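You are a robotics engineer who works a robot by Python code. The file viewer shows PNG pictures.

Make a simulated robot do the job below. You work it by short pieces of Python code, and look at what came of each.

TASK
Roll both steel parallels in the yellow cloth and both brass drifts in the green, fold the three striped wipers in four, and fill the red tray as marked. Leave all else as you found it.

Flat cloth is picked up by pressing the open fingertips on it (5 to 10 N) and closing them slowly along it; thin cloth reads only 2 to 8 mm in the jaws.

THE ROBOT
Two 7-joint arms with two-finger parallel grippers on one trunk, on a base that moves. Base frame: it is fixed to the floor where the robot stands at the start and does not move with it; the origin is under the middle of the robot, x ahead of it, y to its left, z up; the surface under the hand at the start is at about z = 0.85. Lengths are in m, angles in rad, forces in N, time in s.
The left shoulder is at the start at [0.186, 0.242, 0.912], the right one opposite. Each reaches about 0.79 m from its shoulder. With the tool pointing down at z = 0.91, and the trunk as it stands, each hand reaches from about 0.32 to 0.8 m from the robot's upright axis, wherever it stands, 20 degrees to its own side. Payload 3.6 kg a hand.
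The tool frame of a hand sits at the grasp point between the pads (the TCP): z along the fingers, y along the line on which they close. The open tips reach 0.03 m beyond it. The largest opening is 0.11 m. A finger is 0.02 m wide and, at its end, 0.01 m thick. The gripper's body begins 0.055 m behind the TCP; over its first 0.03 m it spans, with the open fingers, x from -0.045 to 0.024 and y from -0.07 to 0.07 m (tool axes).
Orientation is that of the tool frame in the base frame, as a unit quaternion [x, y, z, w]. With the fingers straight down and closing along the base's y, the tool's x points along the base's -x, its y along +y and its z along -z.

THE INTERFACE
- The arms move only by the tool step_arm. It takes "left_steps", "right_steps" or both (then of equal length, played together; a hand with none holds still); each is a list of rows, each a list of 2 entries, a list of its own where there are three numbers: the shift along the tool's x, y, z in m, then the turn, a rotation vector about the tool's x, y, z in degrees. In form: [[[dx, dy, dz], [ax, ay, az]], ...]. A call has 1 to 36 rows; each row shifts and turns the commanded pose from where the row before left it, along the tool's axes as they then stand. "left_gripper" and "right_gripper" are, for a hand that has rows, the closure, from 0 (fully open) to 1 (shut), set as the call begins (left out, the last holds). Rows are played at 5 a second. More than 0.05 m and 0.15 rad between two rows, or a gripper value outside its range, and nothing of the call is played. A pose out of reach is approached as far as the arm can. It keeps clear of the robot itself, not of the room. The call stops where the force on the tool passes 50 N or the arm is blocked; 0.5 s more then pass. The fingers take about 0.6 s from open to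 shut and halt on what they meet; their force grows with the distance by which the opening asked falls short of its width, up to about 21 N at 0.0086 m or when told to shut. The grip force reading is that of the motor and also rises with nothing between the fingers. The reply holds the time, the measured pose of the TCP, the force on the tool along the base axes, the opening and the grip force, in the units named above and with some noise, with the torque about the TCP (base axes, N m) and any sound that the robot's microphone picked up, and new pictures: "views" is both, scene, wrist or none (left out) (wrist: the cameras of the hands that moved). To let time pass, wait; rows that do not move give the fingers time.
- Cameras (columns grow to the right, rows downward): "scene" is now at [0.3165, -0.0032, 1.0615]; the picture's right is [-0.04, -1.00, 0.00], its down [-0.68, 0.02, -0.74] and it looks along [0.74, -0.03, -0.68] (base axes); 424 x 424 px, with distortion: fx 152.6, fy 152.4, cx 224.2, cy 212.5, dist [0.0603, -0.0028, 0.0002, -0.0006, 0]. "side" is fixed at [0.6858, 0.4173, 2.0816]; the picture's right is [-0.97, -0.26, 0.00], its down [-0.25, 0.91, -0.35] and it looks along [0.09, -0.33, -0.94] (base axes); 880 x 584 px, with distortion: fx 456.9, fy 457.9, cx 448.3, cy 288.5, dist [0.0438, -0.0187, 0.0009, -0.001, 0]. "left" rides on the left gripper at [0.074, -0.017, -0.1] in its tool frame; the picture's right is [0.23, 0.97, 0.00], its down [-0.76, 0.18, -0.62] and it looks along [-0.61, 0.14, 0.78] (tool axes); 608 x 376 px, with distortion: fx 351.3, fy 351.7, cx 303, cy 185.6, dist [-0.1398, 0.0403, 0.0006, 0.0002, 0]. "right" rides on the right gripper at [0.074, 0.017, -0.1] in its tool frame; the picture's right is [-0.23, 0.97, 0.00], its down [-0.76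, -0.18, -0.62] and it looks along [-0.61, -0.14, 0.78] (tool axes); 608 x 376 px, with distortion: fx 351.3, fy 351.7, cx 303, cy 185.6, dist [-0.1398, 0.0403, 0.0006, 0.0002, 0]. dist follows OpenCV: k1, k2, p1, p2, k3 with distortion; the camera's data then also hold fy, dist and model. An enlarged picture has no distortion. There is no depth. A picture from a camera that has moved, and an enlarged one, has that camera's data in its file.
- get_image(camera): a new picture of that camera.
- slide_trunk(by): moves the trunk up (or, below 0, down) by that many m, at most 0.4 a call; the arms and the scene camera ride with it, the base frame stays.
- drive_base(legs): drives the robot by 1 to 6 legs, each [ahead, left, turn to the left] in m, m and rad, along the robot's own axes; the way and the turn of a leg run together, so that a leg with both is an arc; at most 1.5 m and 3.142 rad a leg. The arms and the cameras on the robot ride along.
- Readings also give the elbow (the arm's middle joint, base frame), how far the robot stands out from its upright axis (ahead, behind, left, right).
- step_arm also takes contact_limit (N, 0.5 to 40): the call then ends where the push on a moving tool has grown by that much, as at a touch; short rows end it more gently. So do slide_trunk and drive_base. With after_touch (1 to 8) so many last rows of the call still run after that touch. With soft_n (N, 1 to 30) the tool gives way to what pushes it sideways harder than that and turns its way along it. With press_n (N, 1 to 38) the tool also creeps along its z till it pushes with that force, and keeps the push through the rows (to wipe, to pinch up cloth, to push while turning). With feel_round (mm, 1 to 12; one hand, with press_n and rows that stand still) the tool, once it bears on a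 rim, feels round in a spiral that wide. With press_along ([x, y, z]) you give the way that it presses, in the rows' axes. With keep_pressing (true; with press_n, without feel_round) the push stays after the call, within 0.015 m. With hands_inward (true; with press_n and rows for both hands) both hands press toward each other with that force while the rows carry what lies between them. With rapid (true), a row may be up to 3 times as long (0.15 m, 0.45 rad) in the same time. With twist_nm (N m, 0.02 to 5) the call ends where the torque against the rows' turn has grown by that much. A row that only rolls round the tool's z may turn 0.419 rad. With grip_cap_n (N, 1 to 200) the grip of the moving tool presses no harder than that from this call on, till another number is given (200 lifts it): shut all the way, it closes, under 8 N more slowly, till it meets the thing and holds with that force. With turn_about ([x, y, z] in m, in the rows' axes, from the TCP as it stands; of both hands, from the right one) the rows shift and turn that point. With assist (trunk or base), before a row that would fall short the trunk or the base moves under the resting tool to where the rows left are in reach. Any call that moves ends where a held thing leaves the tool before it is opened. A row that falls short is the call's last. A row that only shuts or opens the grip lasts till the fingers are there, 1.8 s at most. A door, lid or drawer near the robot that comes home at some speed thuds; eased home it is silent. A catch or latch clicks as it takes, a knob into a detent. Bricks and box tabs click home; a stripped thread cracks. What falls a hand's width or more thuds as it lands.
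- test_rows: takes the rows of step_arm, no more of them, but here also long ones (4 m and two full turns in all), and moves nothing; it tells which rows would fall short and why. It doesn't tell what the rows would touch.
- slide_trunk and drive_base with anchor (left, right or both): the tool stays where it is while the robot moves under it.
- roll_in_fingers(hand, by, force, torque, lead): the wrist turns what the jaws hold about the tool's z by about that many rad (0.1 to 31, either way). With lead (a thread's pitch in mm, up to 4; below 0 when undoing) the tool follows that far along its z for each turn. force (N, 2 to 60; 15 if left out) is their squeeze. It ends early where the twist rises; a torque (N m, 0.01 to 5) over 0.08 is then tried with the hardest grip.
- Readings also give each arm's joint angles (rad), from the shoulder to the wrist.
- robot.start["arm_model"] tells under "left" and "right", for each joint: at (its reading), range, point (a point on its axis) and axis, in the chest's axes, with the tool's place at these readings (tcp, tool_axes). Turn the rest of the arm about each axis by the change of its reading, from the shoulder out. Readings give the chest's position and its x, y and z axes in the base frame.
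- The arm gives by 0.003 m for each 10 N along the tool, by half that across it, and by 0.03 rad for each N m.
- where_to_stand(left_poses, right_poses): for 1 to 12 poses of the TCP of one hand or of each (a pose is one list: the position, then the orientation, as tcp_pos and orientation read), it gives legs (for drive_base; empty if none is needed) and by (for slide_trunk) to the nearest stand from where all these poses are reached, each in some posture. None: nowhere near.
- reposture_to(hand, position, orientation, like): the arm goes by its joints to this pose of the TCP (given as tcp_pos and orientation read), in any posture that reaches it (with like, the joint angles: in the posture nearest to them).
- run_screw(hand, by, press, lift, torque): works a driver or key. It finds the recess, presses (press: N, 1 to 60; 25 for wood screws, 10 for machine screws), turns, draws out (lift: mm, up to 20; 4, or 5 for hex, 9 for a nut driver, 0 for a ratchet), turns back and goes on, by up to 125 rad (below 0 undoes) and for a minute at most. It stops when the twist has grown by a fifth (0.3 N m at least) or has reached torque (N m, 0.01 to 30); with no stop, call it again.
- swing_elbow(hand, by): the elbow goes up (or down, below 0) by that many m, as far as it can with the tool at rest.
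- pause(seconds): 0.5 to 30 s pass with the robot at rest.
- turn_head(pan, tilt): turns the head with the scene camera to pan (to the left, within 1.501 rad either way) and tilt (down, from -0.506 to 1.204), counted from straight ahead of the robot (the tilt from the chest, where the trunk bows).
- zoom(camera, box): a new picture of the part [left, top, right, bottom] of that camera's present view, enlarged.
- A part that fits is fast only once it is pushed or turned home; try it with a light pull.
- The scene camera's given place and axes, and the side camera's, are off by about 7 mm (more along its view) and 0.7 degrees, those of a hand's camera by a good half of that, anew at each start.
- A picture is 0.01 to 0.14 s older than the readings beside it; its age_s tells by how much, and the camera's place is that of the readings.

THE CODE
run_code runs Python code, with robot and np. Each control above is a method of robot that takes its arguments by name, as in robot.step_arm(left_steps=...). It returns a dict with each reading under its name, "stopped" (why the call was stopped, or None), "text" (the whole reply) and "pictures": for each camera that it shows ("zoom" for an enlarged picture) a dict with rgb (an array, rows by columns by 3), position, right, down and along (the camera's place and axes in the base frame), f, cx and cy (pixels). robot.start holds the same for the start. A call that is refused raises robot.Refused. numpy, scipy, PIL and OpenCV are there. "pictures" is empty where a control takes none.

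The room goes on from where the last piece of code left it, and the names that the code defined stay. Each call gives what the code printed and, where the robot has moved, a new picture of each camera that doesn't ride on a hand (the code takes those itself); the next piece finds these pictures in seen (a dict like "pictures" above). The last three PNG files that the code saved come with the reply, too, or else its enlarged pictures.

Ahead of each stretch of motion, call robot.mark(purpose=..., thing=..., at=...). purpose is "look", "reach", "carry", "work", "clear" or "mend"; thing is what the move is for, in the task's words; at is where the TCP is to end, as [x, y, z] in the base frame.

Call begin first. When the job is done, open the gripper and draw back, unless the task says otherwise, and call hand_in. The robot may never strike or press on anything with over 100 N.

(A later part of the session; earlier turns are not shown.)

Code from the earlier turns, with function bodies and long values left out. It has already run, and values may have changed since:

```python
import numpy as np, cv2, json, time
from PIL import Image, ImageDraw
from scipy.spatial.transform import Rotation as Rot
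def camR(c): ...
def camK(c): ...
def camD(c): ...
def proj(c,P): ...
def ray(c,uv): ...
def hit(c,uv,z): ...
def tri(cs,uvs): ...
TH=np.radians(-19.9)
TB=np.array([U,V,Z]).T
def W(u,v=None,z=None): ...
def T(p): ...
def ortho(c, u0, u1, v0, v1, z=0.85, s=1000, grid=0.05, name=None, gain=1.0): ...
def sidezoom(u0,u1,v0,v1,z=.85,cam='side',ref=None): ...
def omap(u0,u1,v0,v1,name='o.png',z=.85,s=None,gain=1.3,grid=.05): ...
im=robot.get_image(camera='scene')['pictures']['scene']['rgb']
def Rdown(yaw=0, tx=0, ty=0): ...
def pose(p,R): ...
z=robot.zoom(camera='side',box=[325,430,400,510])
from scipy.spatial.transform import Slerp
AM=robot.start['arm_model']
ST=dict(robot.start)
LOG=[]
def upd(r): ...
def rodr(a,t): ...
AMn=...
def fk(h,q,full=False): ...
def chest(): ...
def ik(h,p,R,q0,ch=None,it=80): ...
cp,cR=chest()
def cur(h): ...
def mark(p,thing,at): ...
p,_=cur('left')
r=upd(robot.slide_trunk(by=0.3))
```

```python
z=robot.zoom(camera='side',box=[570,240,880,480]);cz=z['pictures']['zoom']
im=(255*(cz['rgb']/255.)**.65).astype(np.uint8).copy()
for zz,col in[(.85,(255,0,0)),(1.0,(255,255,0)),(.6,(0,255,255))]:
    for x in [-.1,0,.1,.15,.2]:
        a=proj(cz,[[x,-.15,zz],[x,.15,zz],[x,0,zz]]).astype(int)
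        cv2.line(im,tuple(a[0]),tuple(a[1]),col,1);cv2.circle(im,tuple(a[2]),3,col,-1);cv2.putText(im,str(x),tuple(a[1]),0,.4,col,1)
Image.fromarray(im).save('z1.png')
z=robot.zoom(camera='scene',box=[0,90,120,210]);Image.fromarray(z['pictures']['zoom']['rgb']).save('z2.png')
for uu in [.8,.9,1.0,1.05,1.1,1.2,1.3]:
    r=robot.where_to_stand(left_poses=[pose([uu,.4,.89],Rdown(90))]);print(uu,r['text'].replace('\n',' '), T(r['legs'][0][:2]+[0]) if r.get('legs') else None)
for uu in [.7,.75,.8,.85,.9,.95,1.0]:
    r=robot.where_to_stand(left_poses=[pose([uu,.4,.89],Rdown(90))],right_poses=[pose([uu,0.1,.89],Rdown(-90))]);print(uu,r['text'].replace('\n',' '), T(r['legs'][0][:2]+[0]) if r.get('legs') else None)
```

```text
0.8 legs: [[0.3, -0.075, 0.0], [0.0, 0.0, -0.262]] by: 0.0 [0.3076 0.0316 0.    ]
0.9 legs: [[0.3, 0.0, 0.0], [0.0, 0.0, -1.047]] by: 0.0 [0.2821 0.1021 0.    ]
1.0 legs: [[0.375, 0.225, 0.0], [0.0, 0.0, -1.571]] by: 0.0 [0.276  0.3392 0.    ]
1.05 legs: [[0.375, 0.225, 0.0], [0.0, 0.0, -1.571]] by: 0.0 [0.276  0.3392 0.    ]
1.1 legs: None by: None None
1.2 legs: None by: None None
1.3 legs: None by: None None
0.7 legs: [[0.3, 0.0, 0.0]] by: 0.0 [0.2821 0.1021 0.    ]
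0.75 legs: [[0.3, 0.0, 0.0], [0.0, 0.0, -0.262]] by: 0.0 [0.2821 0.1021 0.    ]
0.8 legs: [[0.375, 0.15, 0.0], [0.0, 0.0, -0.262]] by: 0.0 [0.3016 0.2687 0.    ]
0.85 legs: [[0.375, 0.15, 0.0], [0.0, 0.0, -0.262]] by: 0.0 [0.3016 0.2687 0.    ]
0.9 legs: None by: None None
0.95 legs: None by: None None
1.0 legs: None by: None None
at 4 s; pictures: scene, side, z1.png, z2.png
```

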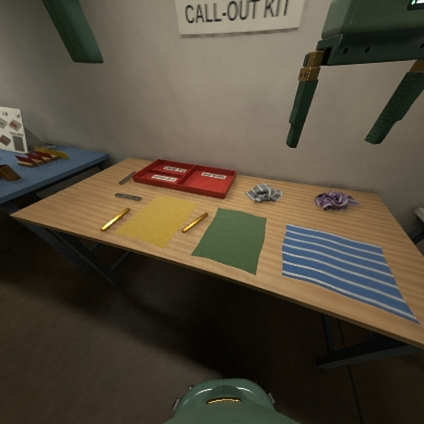

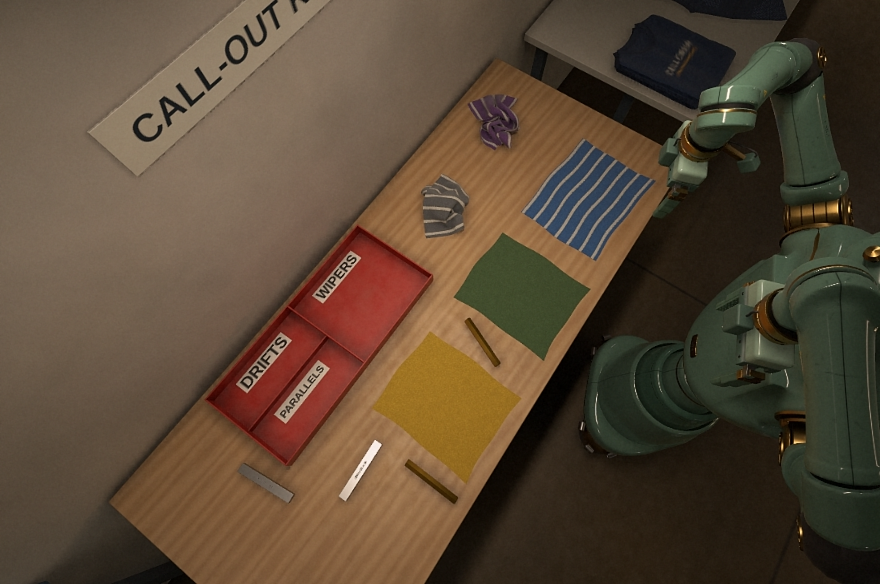

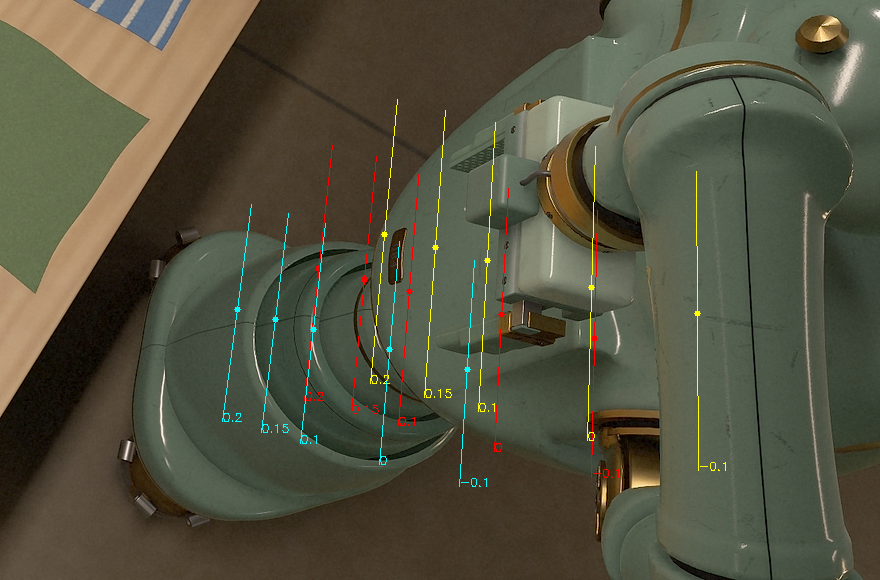

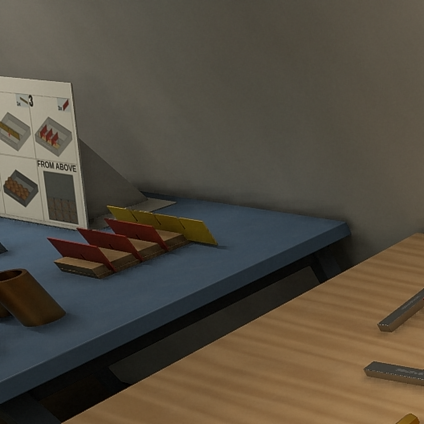

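```python
def curT(h):
    p,R=cur(h);return T(p),R
def rows_from(p0,R0,poses):
    rows=[];p,R=p0,R0
    for q,Q in poses:
        d=R.T@(q-p);a=Rot.from_matrix(R.T@Q).as_rotvec(degrees=True)
        rows.append([[round(float(x),5) for x in d],[round(float(x),3) for x in a]]);p,R=q,Q
    return rows
def dense(p0,R0,wps,step=.04,ang=.135):
    # wps: list of (pos_table or None, R or None[, step]); returns fine samples with "time" in rows
    P=[np.array(p0)];Q=[R0];t=[0.]
    for w in wps:
        p=P[-1] if w[0] is None else W(w[0]);R=Q[-1] if w[1] is None else w[1];s=w[2] if len(w)>2 else step
        dt=max(np.linalg.norm(p-P[-1])/s,np.linalg.norm(Rot.from_matrix(Q[-1].T@R).as_rotvec())/ang,1e-3)
        P.append(p);Q.append(R);t.append(t[-1]+dt)
    return np.array(P),Q,np.array(t)
def sample(P,Q,t,n,blend=.8):
    sl=Slerp(t,Rot.from_matrix(np.array(Q)));out=[]
    for k in range(1,n+1):
        x=t[-1]*k/n;b=min(blend,x,t[-1]-x);xs=np.clip(x+np.linspace(-b,b,9),0,t[-1])
        p=np.array([np.interp(xs,t,P[:,i]).mean() for i in range(3)])
        out.append((p,sl(xs).mean().as_matrix()))
    return out
def plan(left=None,right=None,step=.04,ang=.135,blend=.8,start=None,n=None,hold=0):
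    D={}
    for h,w in(('left',left),('right',right)):
        if w is not None:
            p0,R0=(start or {}).get(h) or cur(h);D[h]=(p0,R0,dense(p0,R0,w,step,ang))
    n=n or max(1,max(int(np.ceil(d[2][2][-1]-1e-6)) for d in D.values()))
    return {h:rows_from(d[0],d[1],sample(*d[2],n,blend))+[[[0,0,0],[0,0,0]]]*hold for h,d in D.items()}
def yawof(R):
    x=T(-R[:,0]);return np.degrees(np.arctan2(x[1],x[0]))
def show(hs=('left','right')):
    for h in hs:
        p,R=curT(h);print(h,'uvz',p,'yaw %.1f'%yawof(R),'z',T(R[:,2]).round(2),'F',T(ST[h+'_force']).round(1),'open',ST[h+'_opening'],'gf',ST[h+'_finger_force'],'q',np.round(ST[h+'_joint angles'],2))
def base():
    x,y,a=ST['robot x, y, heading'];return T([x,y,0])[:2],a-TH
def go(left=None,right=None,lg=None,rg=None,step=.04,ang=.135,blend=.8,n=None,hold=0,test=True,quiet=False,**kw):
    pl=plan(left,right,step,ang,blend,n=n,hold=hold);N=len(next(iter(pl.values())))
    if test and N<=36:
        tr=robot.test_rows(**{h+'_steps':v for h,v in pl.items()})
        if 'would fall short' in tr['text']: raise RuntimeError(tr['text'])
    k=int(np.ceil(N/36));m=int(np.ceil(N/k))
    for i in range(k):
        a={h+'_steps':v[i*m:(i+1)*m] for h,v in pl.items()}
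        if lg is not None and 'left' in pl:a['left_gripper']=float(lg)
        if rg is not None and 'right' in pl:a['right_gripper']=float(rg)
        r=upd(robot.step_arm(**a,**kw))
        if r['stopped']:print('STOPPED',r['stopped']);break
    extra={k:v for k,v in r.items() if k not in robot.start}
    if not quiet:
        print('t',r['t'],'rows',N,extra if extra else '');show(pl.keys())
    return r
def G(w): return float(np.clip(1-w/.11,0,1))
def vtest(stand,left=None,right=None):
    # test long rows as if the robot stood at stand=(u,v,heading in table axes, deg)
    x,y,a=ST['robot x, y, heading'];Rn=Rot.from_euler('z',a).as_matrix();Rs=Rot.from_euler('z',TH+np.radians(stand[2])).as_matrix();M=Rn@Rs.T
    kw={}
    for h,w in(('left',left),('right',right)):
        if w: kw[h+'_steps']=rows_from(*cur(h),[(M@(W(p)-W([stand[0],stand[1],0]))+[x,y,0],M@R) for p,R in w])
    return robot.test_rows(**kw)['text']
def drive(u,v,hd=0,**kw):
    x,y,a=ST['robot x, y, heading'];d=W([u,v,0])[:2]-[x,y];th=TH+np.radians(hd)-a
    c,s=np.cos(-a-th/2),np.sin(-a-th/2);d=np.array([c*d[0]-s*d[1],s*d[0]+c*d[1]])/np.sinc(th/2/np.pi)
    r=upd(robot.drive_base(legs=[[float(d[0]),float(d[1]),float(th)]],**kw));b=base();print('base',b[0],np.degrees(b[1]).round(1),r['stopped']);return r
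for u0 in [.15,.17,.2]:
  print(u0,vtest((u0,.517,0),left=[([.62,.75,1.15],Rdown(90)),([.8,.9,.98],Rdown(180,0,-20)),([.84,.925,.89],Rdown(180,0,-20)),([.72,.8,.93],Rdown(270,20,0)),([.668,.77,.88],Rdown(270)),([.62,.517,.88],Rdown(270)),([.71,.6,.88],Rdown(270)),([.46,.6,.88],Rdown(270)),([.6,.6,1.05],Rdown(270)),([.74,.6,.89],Rdown(270))]))
  print(vtest((u0,.517,0),left=[([.62,.75,1.15],Rdown(90)),([.62,.65,1.05],Rdown(180)),([.62,.6,.95],Rdown(270)),([.71,.595,.88],Rdown(270)),([.46,.595,.88],Rdown(270)),([.6,.595,1.05],Rdown(270)),([.74,.595,.89],Rdown(270))],right=[([.62,.3,1.15],Rdown(-90)),([.62,.38,1.05],Rdown(-180)),([.62,.43,.95],Rdown(-270)),([.71,.44,.88],Rdown(-270)),([.46,.44,.88],Rdown(-270)),([.6,.44,1.05],Rdown(-270)),([.74,.44,.89],Rdown(-270))]))
print(T(Rdown(180,0,-20)[:,2]),T(Rdown(270,20,0)[:,2]))
```

```text
0.15 every row is in reach
every row is in reach
0.17 every row is in reach
every row is in reach
0.2 every row is in reach
every row is in reach
[ 0.342  -0.     -0.9397] [ 0.      0.342  -0.9397]
at 4 s; pictures: scene, side
```

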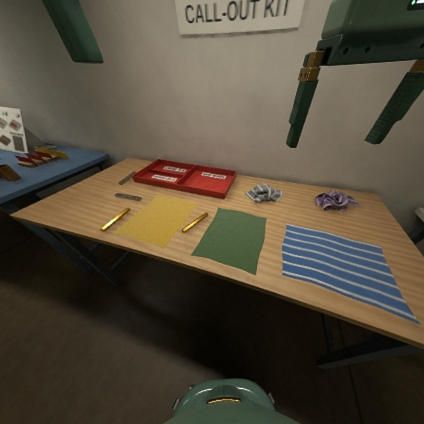

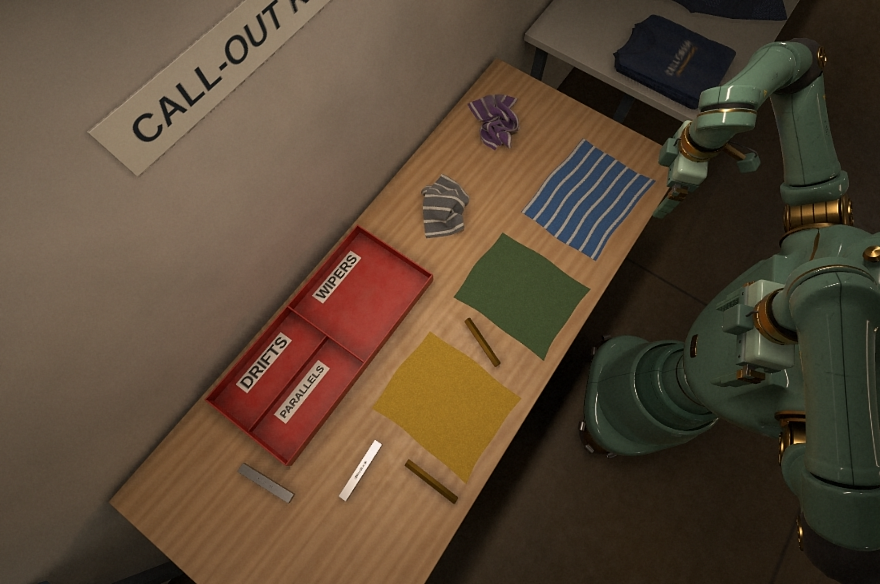

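```python
mark('reach','steel parallels',[.5,.667,1.4])
r=drive(.18,.52,0);print(r['text']);show()
```

```text
base [0.1812 0.5263] 0.0 None
t: 8.2
left_tcp_pos: [0.6969, 0.461, 1.4026]
left_orientation: [0.172, 0.985, -0.002, 0.003]
left_force: [0.2, -0.1, 0.0]
left_torque: [0.02, 0.02, 0.0]
left_opening: 0.11
left_finger_force: 0.0
left_joint angles: [2.738, 0.548, -1.679, 1.593, -1.662, 2.555, -2.978]
left_elbow: [0.6689, 0.7189, 1.4619]
right_tcp_pos: [0.6669, 0.1327, 1.3126]
right_orientation: [0.169, 0.986, -0.002, -0.001]
right_force: [0.0, 0.1, -0.1]
right_torque: [-0.01, -0.01, 0.0]
right_opening: 0.11
right_finger_force: 0.1
right_joint angles: [2.505, 0.628, -1.735, 1.665, -1.735, 2.314, -2.929]
right_elbow: [0.4461, -0.0309, 1.412]
trunk travel left (down, up): [-0.335, 0.428]
robot x, y, heading: [0.3495, 0.4332, -0.347]
stands out: [0.46, 0.32, 0.45, 0.47]
chest position: [0.3883, 0.4173, 1.2216]
chest axes: [[0.9337, -0.3379, -0.1185], [0.3403, 0.9403, -0.0003], [0.1116, -0.0401, 0.9929]]
head pan, tilt: [-0.035, 0.74]
left uvz [0.4984 0.6707 1.4026] yaw 0.1 z [ 0.01 -0.   -1.  ] F [ 0.2 -0.   0. ] open 0.11 gf 0.0 q [ 2.74  0.55 -1.68  1.59 -1.66  2.56 -2.98]
right uvz [0.5819 0.3518 1.3126] yaw 0.4 z [-0. -0. -1.] F [-0.   0.1 -0.1] open 0.11 gf 0.1 q [ 2.5   0.63 -1.74  1.66 -1.74  2.31 -2.93]
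at 8 s; pictures: scene, side
```

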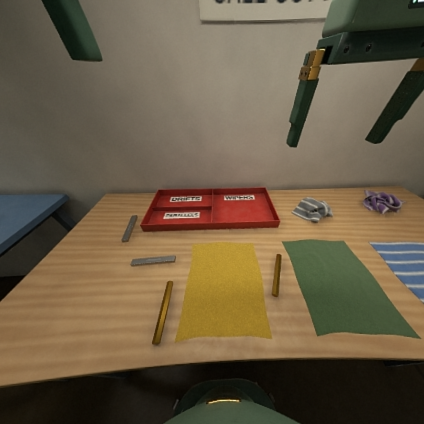

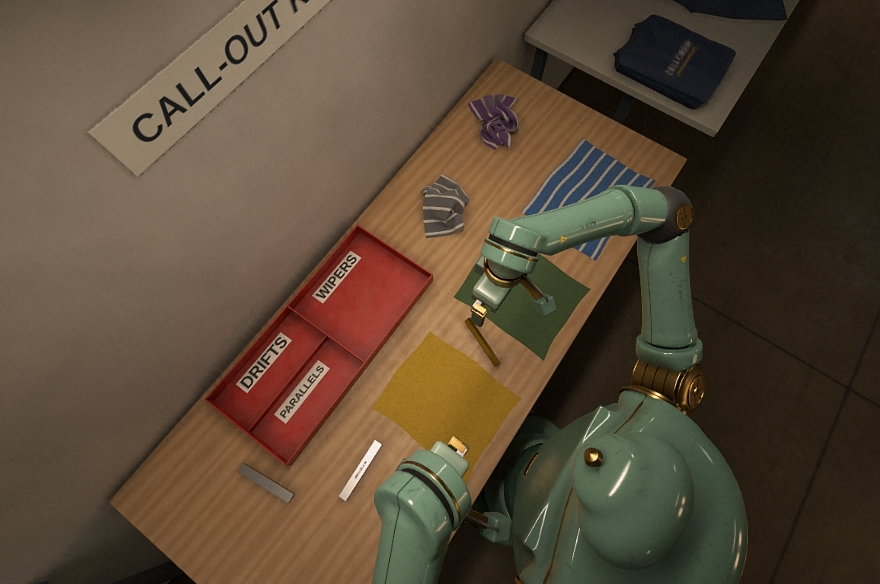

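```python
def pic(c): return robot.get_image(camera=c)['pictures'][c]
def save(c,name,gam=.8,scale=1):
    im=(255*(c['rgb']/255.)**gam).astype(np.uint8)
    if scale!=1: im=cv2.resize(im,None,fx=scale,fy=scale,interpolation=cv2.INTER_CUBIC)
    Image.fromarray(im).save(name)
CAL=[]
cl,cr,cs=pic('left'),pic('right'),pic('scene')
CAL+= [('left',cl),('right',cr),('scene',cs)]
ortho(cl,.38,1.13,.0,1.05,s=950,name='a.png',gain=1.1)
ortho(cr,.38,1.13,.0,1.05,s=950,name='b.png',gain=1.4)
ortho(cs,.38,1.13,.0,1.05,s=950,name='c.png',gain=1.3)
```

```text
at 8 s; pictures: a.png, b.png, c.png
```

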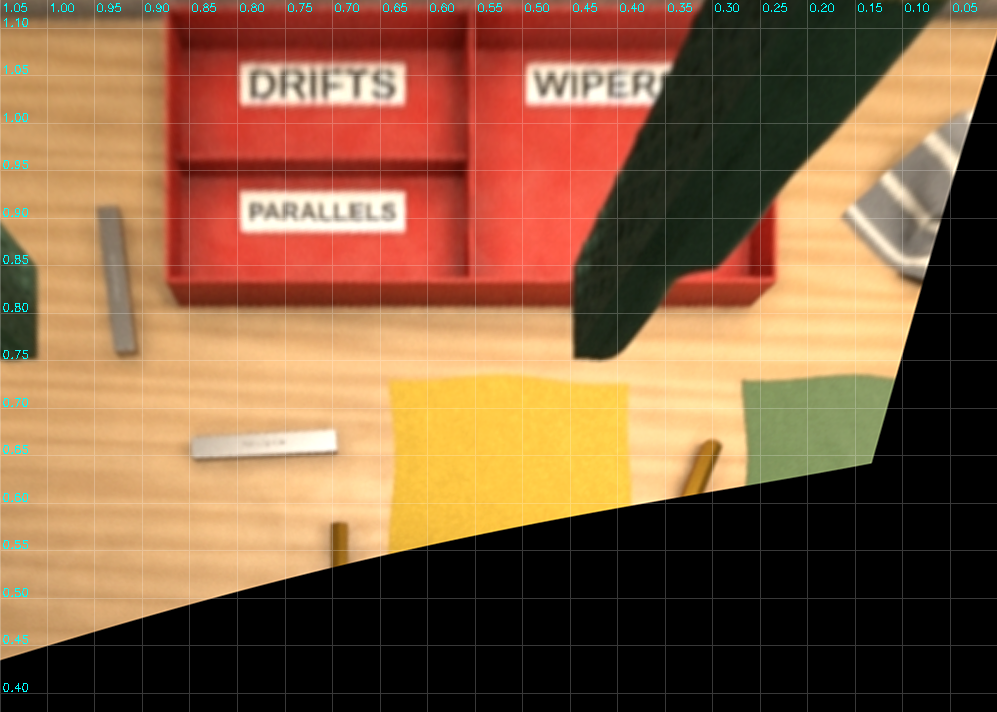

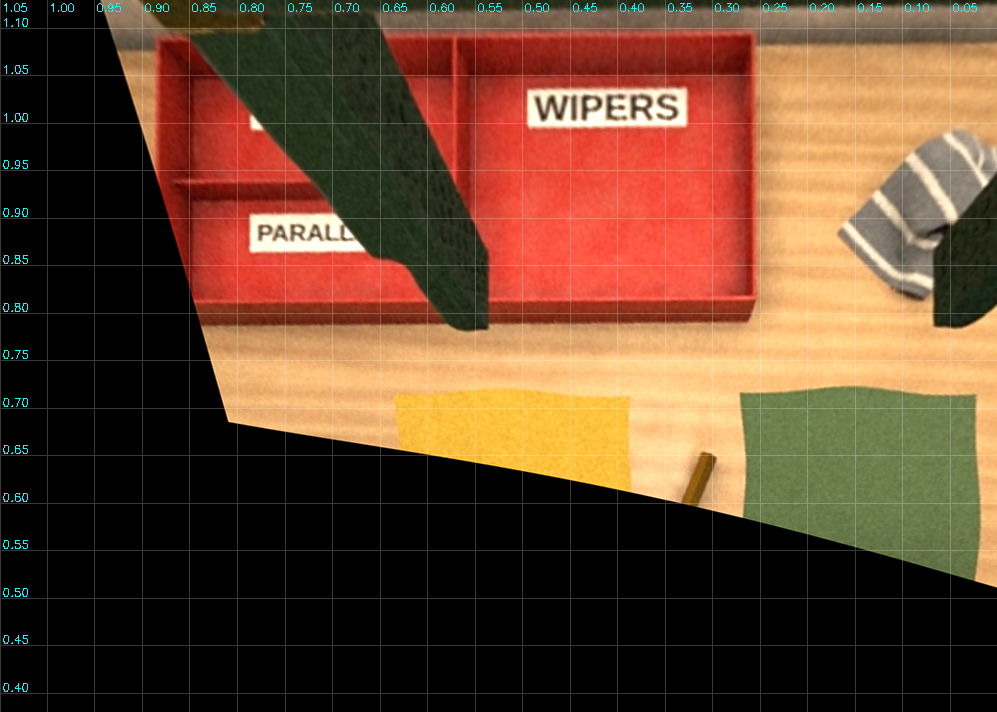

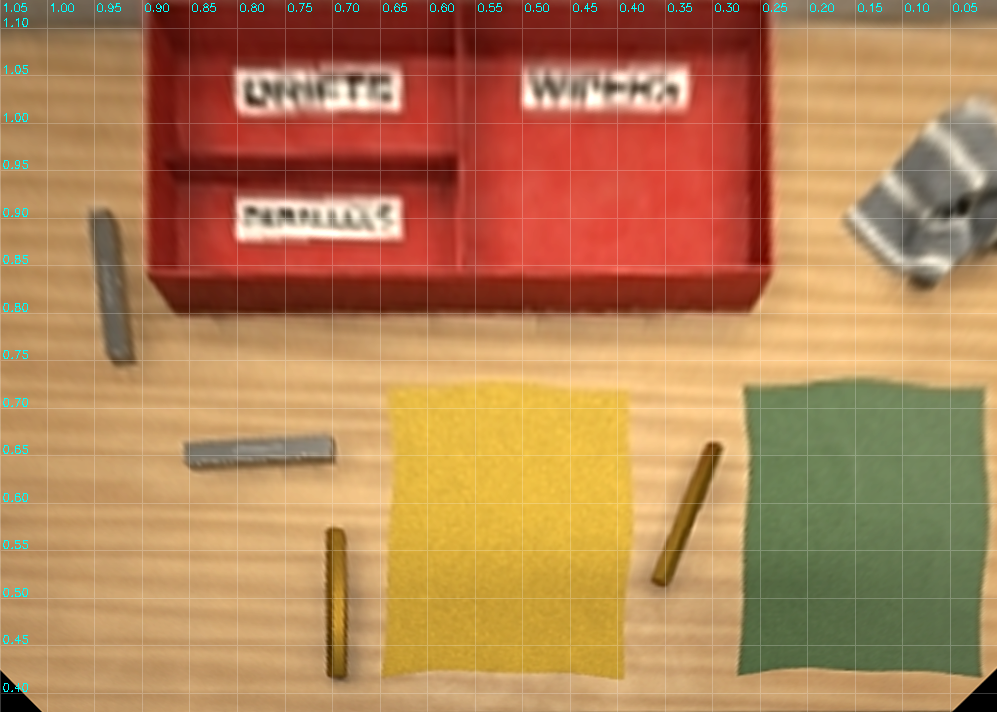

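```python
def Rg(yaw,pitch=0,roll=0): return Rdown(yaw)@Rot.from_euler('yx',[pitch,roll],degrees=True).as_matrix()
def tcp(tip,R,back=0): return np.array(tip,float)-T(R[:,2])*(.03+back)
R2=Rg(187,15)
tgt=tcp([.83,.929,.855],R2,.075)
mark('reach','steel parallel',tcp([.83,.929,.855],R2))
r=go(left=[([.64,.80,1.17],Rg(95,5)),(tgt,R2)],lg=G(.055),blend=2)
cl=pic('left');CAL.append(('left',cl));save(cl,'a.png',scale=1.5)
ortho(cl,.70,.95,.8,1.05,z=.864,s=3000,name='b.png',grid=.02)
```

```text
t 13.9 rows 25 {"left joints allow a turn about the tool's z of": [3.142, -3.316]}
left uvz [0.8024 0.9255 0.9567] yaw -172.9 z [ 0.26  0.04 -0.97] F [-0.6  0.1 -0.3] open 0.055 gf 0.1 q [ 1.53  0.83 -1.57  1.12 -2.14  1.4   0.06]
at 14 s; pictures: scene, side, a.png, b.png
```

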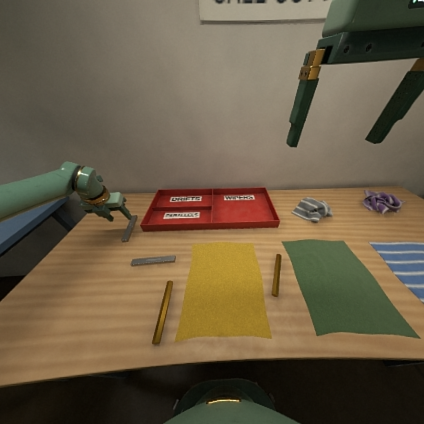

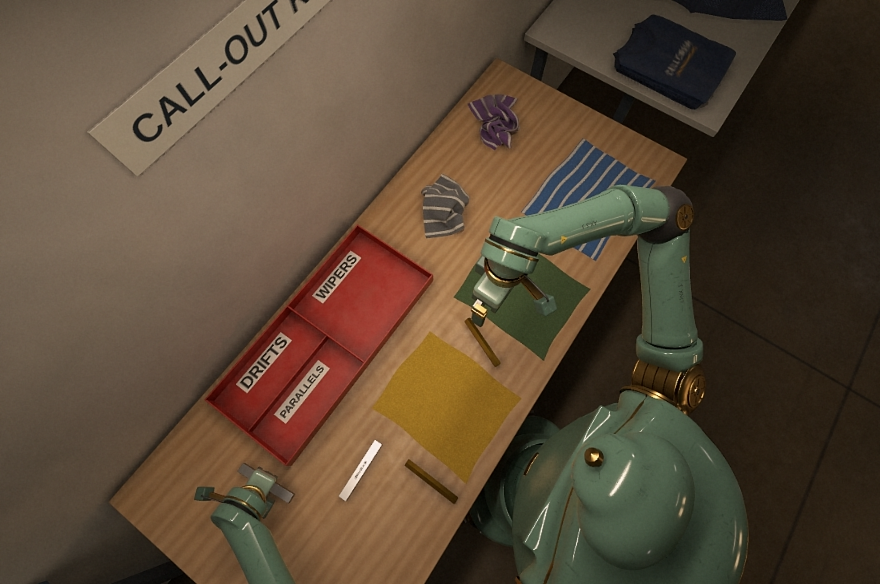

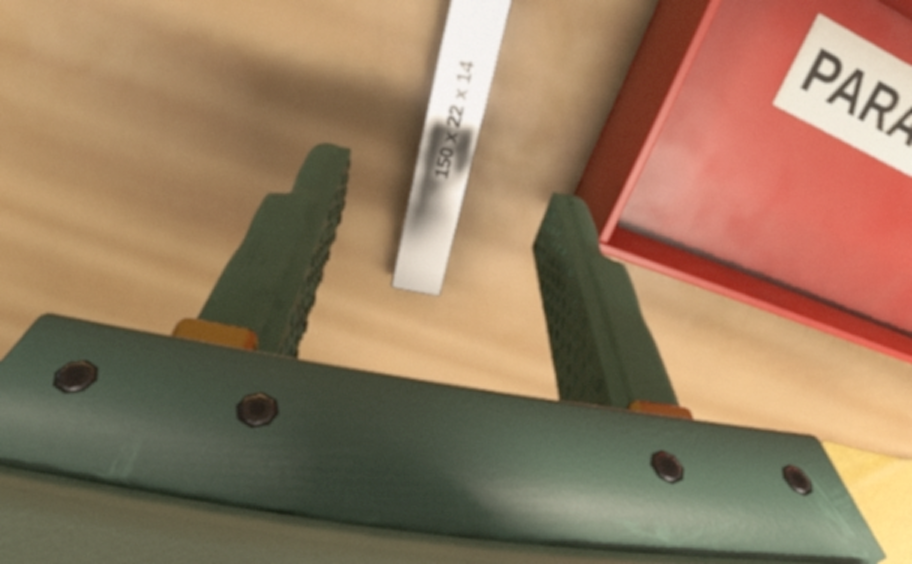

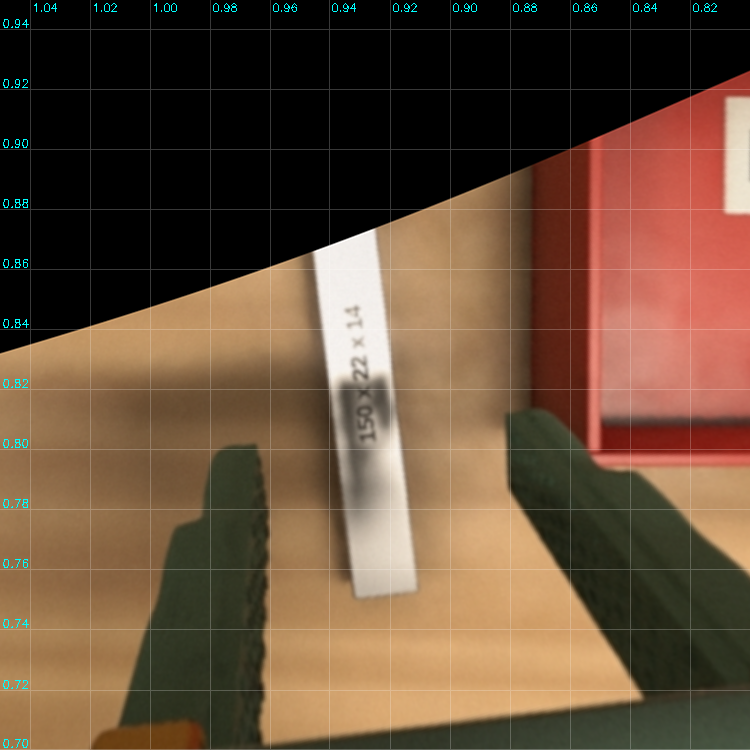

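```python
ZERO=[[0,0,0],[0,0,0]]
def wrow(h,d,R=None):
    R=cur(h)[1] if R is None else R
    return [[float(x) for x in R.T@W(d)],[0,0,0]]
def touch(hs,depth=.025,lim=4,back=.002,st=.004,quiet=False):
    n=int(np.ceil(depth/st));a={}
    for h in hs: a[h+'_steps']=[wrow(h,[0,0,-st])]*n+([wrow(h,[0,0,back])] if back else [])
    if back:a['after_touch']=1
    r=upd(robot.step_arm(contact_limit=lim,**a));print('touch:',r['stopped'],{k:v for k,v in r.items() if k not in robot.start and 'allow' not in k})
    if not quiet:show(hs)
    return r
def grip(n=1,quiet=False,**kw):
    a={};hs=[]
    for h in('left','right'):
        if h in kw: a[h+'_steps']=[ZERO]*n;a[h+'_gripper']=float(kw.pop(h));hs.append(h)
    r=upd(robot.step_arm(**a,**kw))
    if r['stopped']:print('STOPPED',r['stopped'])
    if not quiet:show(hs)
    return r
go(left=[(tcp([.823,.930,.88],R2),R2),(tcp([.824,.930,.863],R2),R2,.02)])
r=touch(['left'],.028,3,.002);print(r['text'])
```

```text
t 15.7 rows 3 {"left joints allow a turn about the tool's z of": [2.967, -3.142]}
left uvz [0.8168 0.9288 0.8926] yaw -172.8 z [ 0.26  0.03 -0.97] F [-0.   0.1 -0.3] open 0.055 gf 0.1 q [ 1.41  0.71 -1.53  0.89 -2.08  1.26 -0.01]
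touch: None {'a touch in row 5; it went on from row 8': ''}
left uvz [0.8171 0.9286 0.8836] yaw -173.0 z [ 0.26  0.03 -0.97] F [-0.1  0.2  0. ] open 0.055 gf 0.1 q [ 1.39  0.7  -1.53  0.87 -2.08  1.24 -0.01]
t: 17.6
left_tcp_pos: [1.0844, 0.595, 0.8836]
left_orientation: [0.985, -0.111, 0.13, 0.015]
left_force: [0.0, 0.2, 0.0]
left_torque: [-0.02, 0.01, -0.01]
left_opening: 0.055
left_finger_force: 0.1
left_joint angles: [1.391, 0.695, -1.529, 0.866, -2.079, 1.244, -0.012]
left_elbow: [0.781, 0.72, 1.1453]
right_tcp_pos: [0.6665, 0.132, 1.3126]
right_orientation: [0.169, 0.986, -0.002, -0.001]
right_force: [0.0, 0.1, -0.2]
right_torque: [-0.01, 0.0, 0.0]
right_opening: 0.11
right_finger_force: 0.2
right_joint angles: [2.505, 0.628, -1.735, 1.665, -1.735, 2.316, -2.929]
right_elbow: [0.4458, -0.032, 1.4119]
left joints allow a turn about the tool's z of: [2.967, -3.142]
a touch in row 5; it went on from row 8
trunk travel left (down, up): [-0.335, 0.428]
robot x, y, heading: [0.3494, 0.433, -0.347]
stands out: [0.7, 0.32, 0.48, 0.47]
chest position: [0.3878, 0.4167, 1.2216]
chest axes: [[0.9337, -0.3379, -0.1185], [0.3403, 0.9403, 0.0], [0.1115, -0.0403, 0.993]]
head pan, tilt: [-0.035, 0.74]
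at 18 s; pictures: scene, side
```

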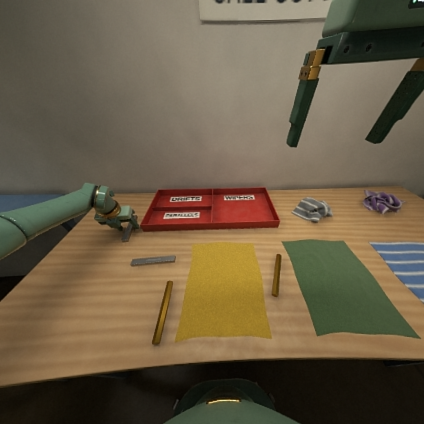

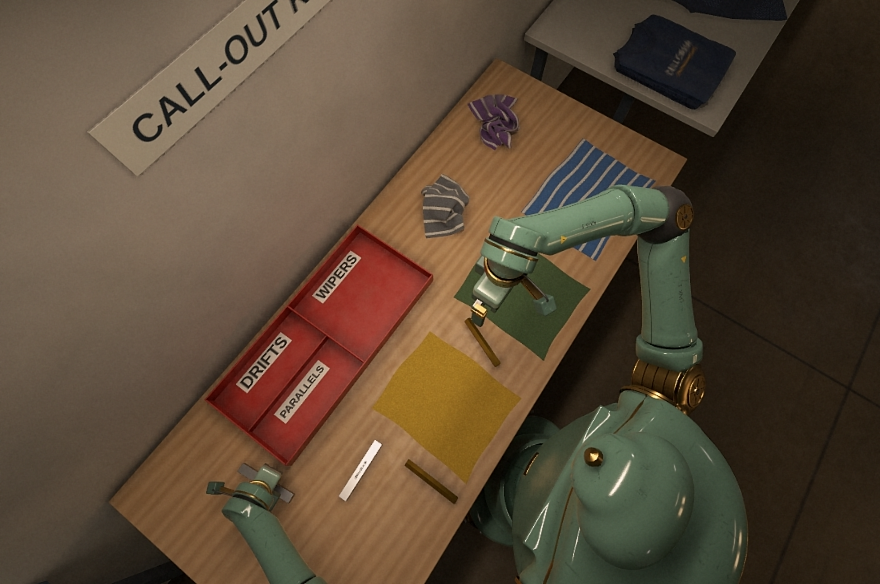

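```python
grip(left=1)
R3=Rg(272.7,15)
mark('carry','steel parallel',tcp([.698,.778,.854],R3))
p,R=curT('left')
go(left=[(p+[-.005,0,.04],R,.03),(tcp([.76,.86,.92],Rg(230,15)),Rg(230,15)),(tcp([.70,.778,.895],R3),R3)],blend=1.2)
cl=pic('left');CAL.append(('left',cl));save(cl,'a.png',scale=1.5)
ortho(cl,.58,.78,.62,.9,z=.864,s=3000,name='b.png',grid=.02)
```

```text
left uvz [0.8167 0.9295 0.8844] yaw -172.9 z [ 0.26  0.03 -0.97] F [-0.7 -0.2 -0.3] open 0.0217 gf 20.8 q [ 1.39  0.7  -1.53  0.87 -2.08  1.25 -0.02]
t 21.4 rows 13 {"left joints allow a turn about the tool's z of": [5.061, -1.222]}
left uvz [0.7002 0.7698 0.9244] yaw -87.1 z [-0.01  0.26 -0.97] F [ 0.3  0.1 -3.5] open 0.0218 gf 21.1 q [ 1.45  0.63 -1.57  1.52 -2.57  2.    1.87]
at 21 s; pictures: scene, side, a.png, b.png
```

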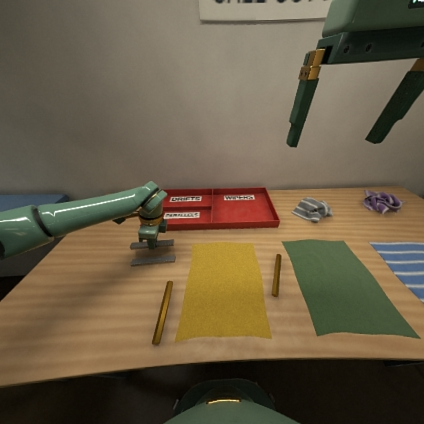

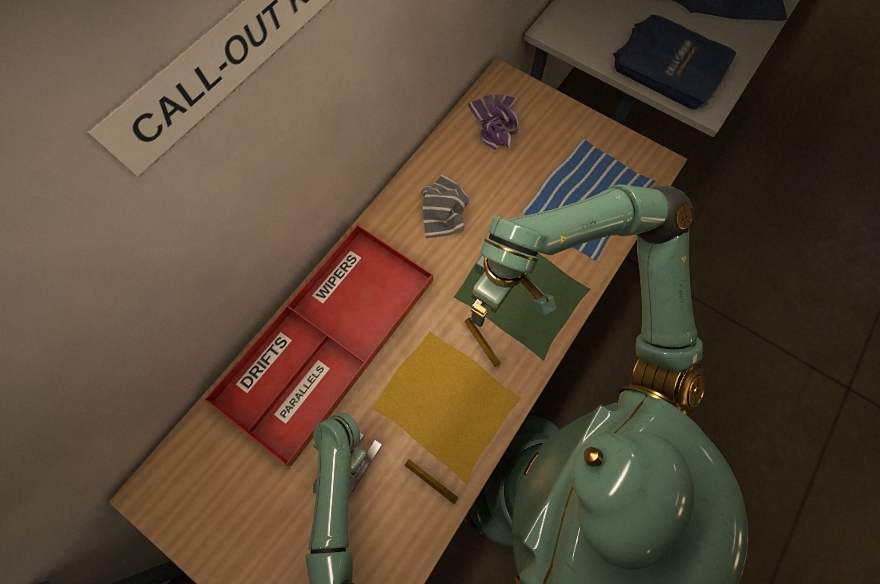

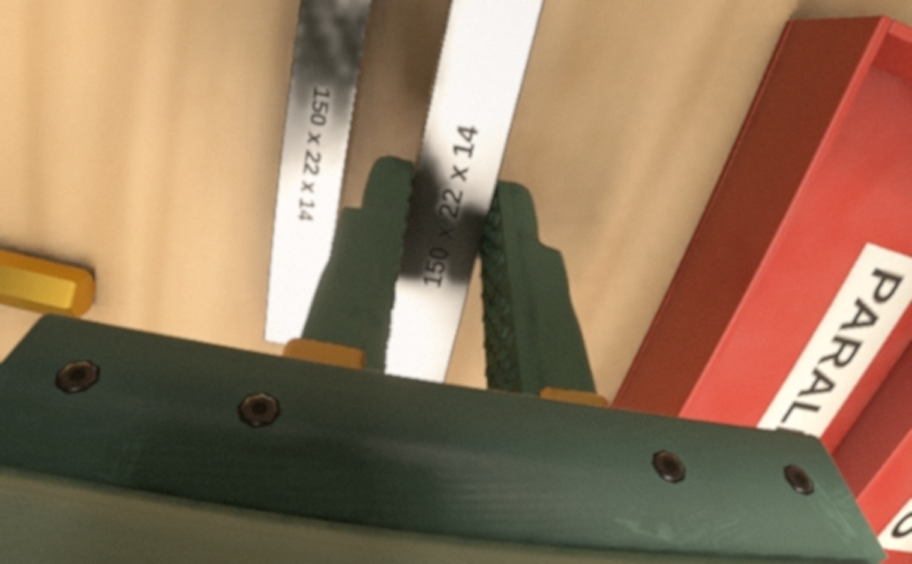

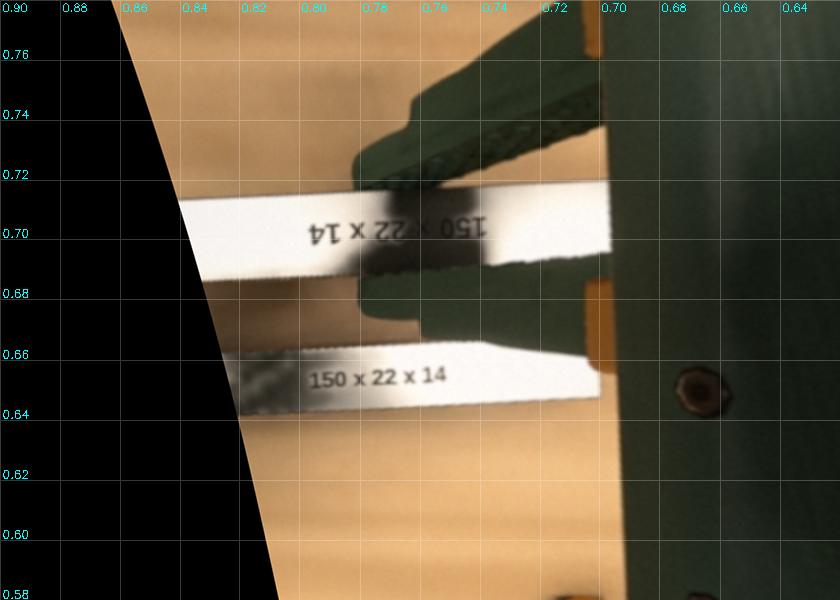

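```python
cs=robot.zoom(camera='scene',box=[110,205,200,295])['pictures']['zoom'];save(cs,'c.png')
go(left=[(tcp([.6925,.775,.875],R3),R3,.02),(tcp([.6925,.775,.8545],R3),R3,.008)])
mark('clear','steel parallel',tcp([.69,.775,.875],R3))
grip(left=G(.029))
R4=Rg(272.7,0)
go(left=[(tcp([.6925,.775,.877],R3),R3,.025)])
mark('reach','both steel parallels',tcp([.673,.775,.853],R4))
go(left=[(tcp([.68,.775,.885],Rg(272.7,8)),Rg(272.7,8),.012),(tcp([.673,.775,.877],R4),R4,.012)],lg=G(.08))
cl=pic('left');CAL.append(('left',cl));save(cl,'a.png',scale=1.5)
ortho(cl,.58,.78,.62,.9,z=.864,s=3000,name='b.png',grid=.02)
```

```text
t 22.6 rows 4 {"left joints allow a turn about the tool's z of": [5.236, -1.222]}
left uvz [0.6926 0.7676 0.884 ] yaw -87.6 z [-0.01  0.26 -0.97] F [-1.   0.4  0.4] open 0.0218 gf 20.9 q [ 1.4   0.62 -1.63  1.5  -2.55  1.88  1.95]
left uvz [0.6928 0.7673 0.8836] yaw -87.7 z [-0.01  0.26 -0.97] F [0.3 0.  0.1] open 0.0288 gf 0.1 q [ 1.4   0.62 -1.63  1.5  -2.54  1.88  1.94]
t 24.0 rows 1 {"left joints allow a turn about the tool's z of": [5.236, -1.222]}
left uvz [0.6928 0.768  0.9055] yaw -87.3 z [-0.01  0.26 -0.97] F [ 0.7 -0.1 -0.1] open 0.0288 gf 0.1 q [ 1.45  0.63 -1.63  1.53 -2.53  1.93  1.93]
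t 25.7 rows 3 {"left joints allow a turn about the tool's z of": [5.061, -1.396]}
left uvz [0.6726 0.7744 0.9063] yaw -87.3 z [ 0.  0. -1.] F [ 0.2 -0.6  0. ] open 0.0794 gf 0.0 q [ 1.32  0.81 -1.44  1.67 -2.38  1.75  1.94]
at 26 s; pictures: scene, side, c.png, a.png, b.png
```

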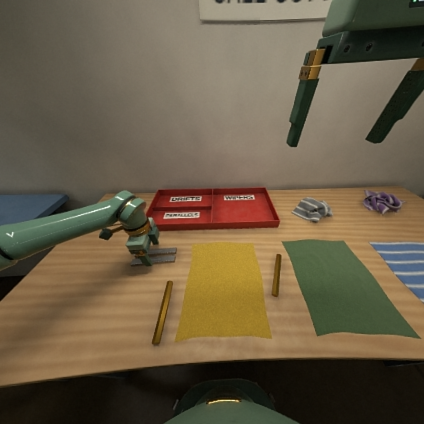

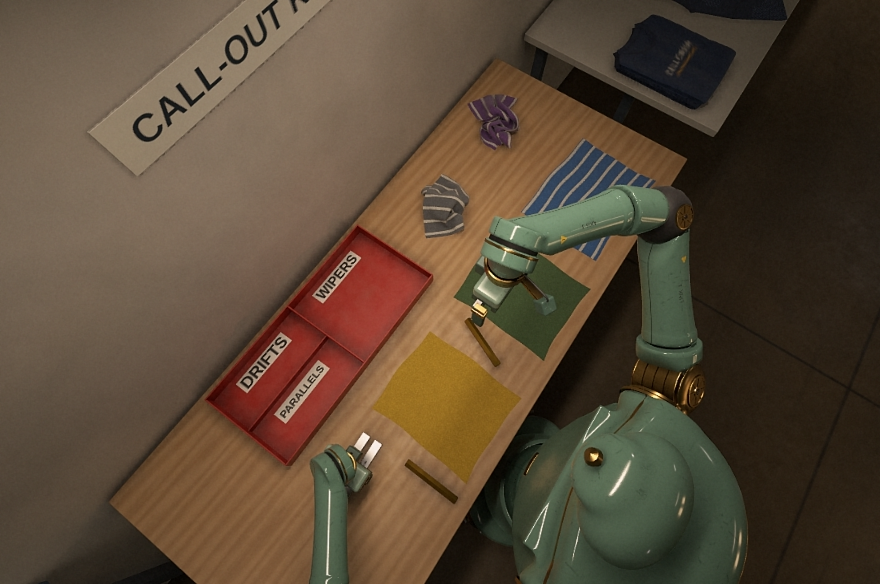

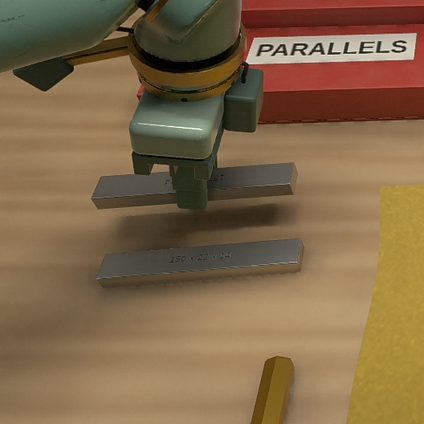

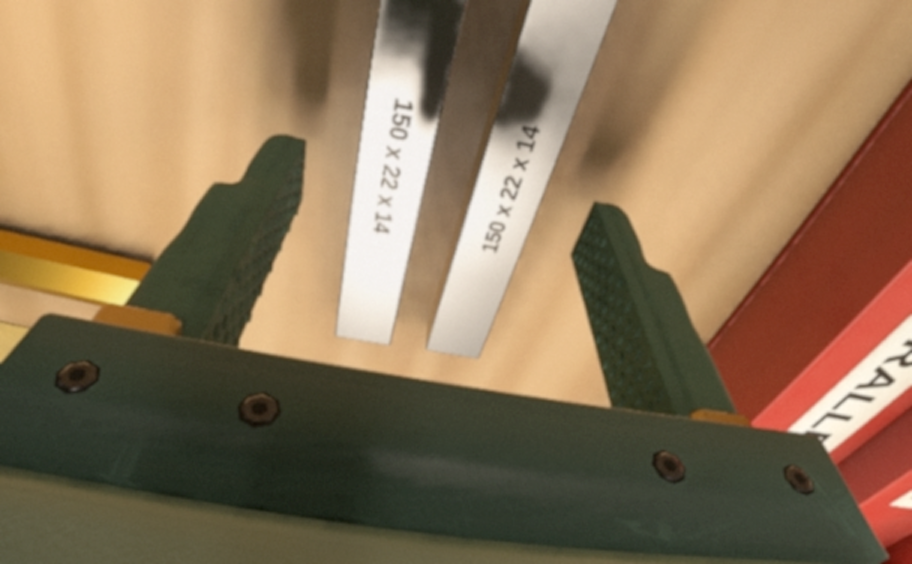

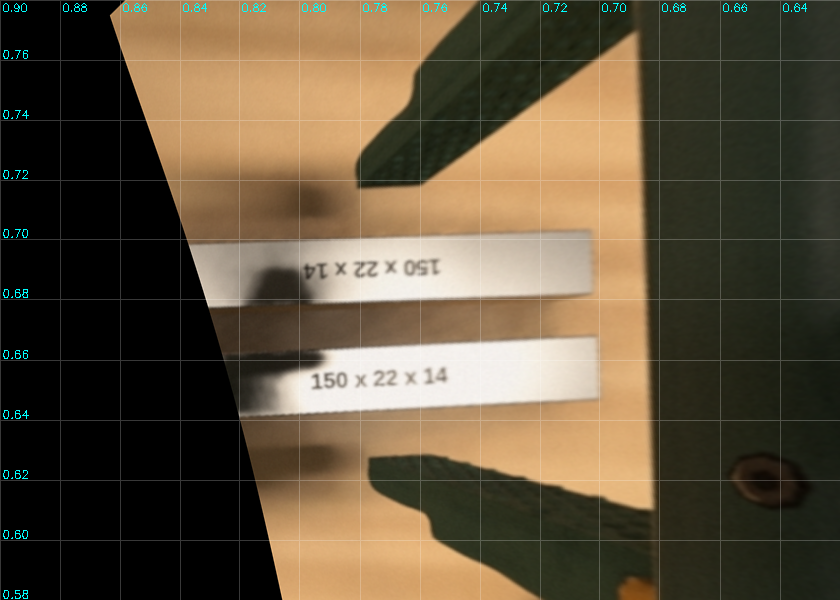

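```python
go(left=[(tcp([.672,.7745,.8525],R4),R4,.012)])
grip(left=1)
R5=Rg(270)
mark('carry','both steel parallels',tcp([.606,.514,.856],R5))
p,R=curT('left')
go(left=[(p+[0,0,.045],R,.02),(tcp([.606,.514,.90],R5),R5,.035)],blend=1.2)
cl=pic('left');CAL.append(('left',cl));save(cl,'a.png',scale=1.5)
ortho(cl,.40,.78,.3,.7,z=.852,s=2200,name='b.png',grid=.02)
cs=robot.zoom(camera='scene',box=[150,210,300,360])['pictures']['zoom'];save(cs,'c.png',scale=2)
```

```text
t 26.6 rows 2 {"left joints allow a turn about the tool's z of": [5.236, -1.396]}
left uvz [0.6716 0.7752 0.8823] yaw -87.3 z [ 0. -0. -1.] F [ 0.3 -0.2 -0.1] open 0.0794 gf 0.0 q [ 1.27  0.8  -1.44  1.63 -2.39  1.7   1.94]
left uvz [0.6714 0.7745 0.8827] yaw -87.2 z [ 0. -0. -1.] F [-1.5  0.1  1.2] open 0.0437 gf 20.6 q [ 1.27  0.8  -1.44  1.64 -2.39  1.7   1.95]
t 34.3 rows 10 {"left joints allow a turn about the tool's z of": [5.585, -0.873]}
left uvz [0.6063 0.5139 0.9271] yaw -90.2 z [-0.01  0.   -1.  ] F [ 0.4 -0.1 -7.2] open 0.0437 gf 21.3 q [ 1.36  0.18 -1.5   1.63 -2.53  1.95  2.36]
at 35 s; pictures: scene, side, a.png, b.png, c.png
```

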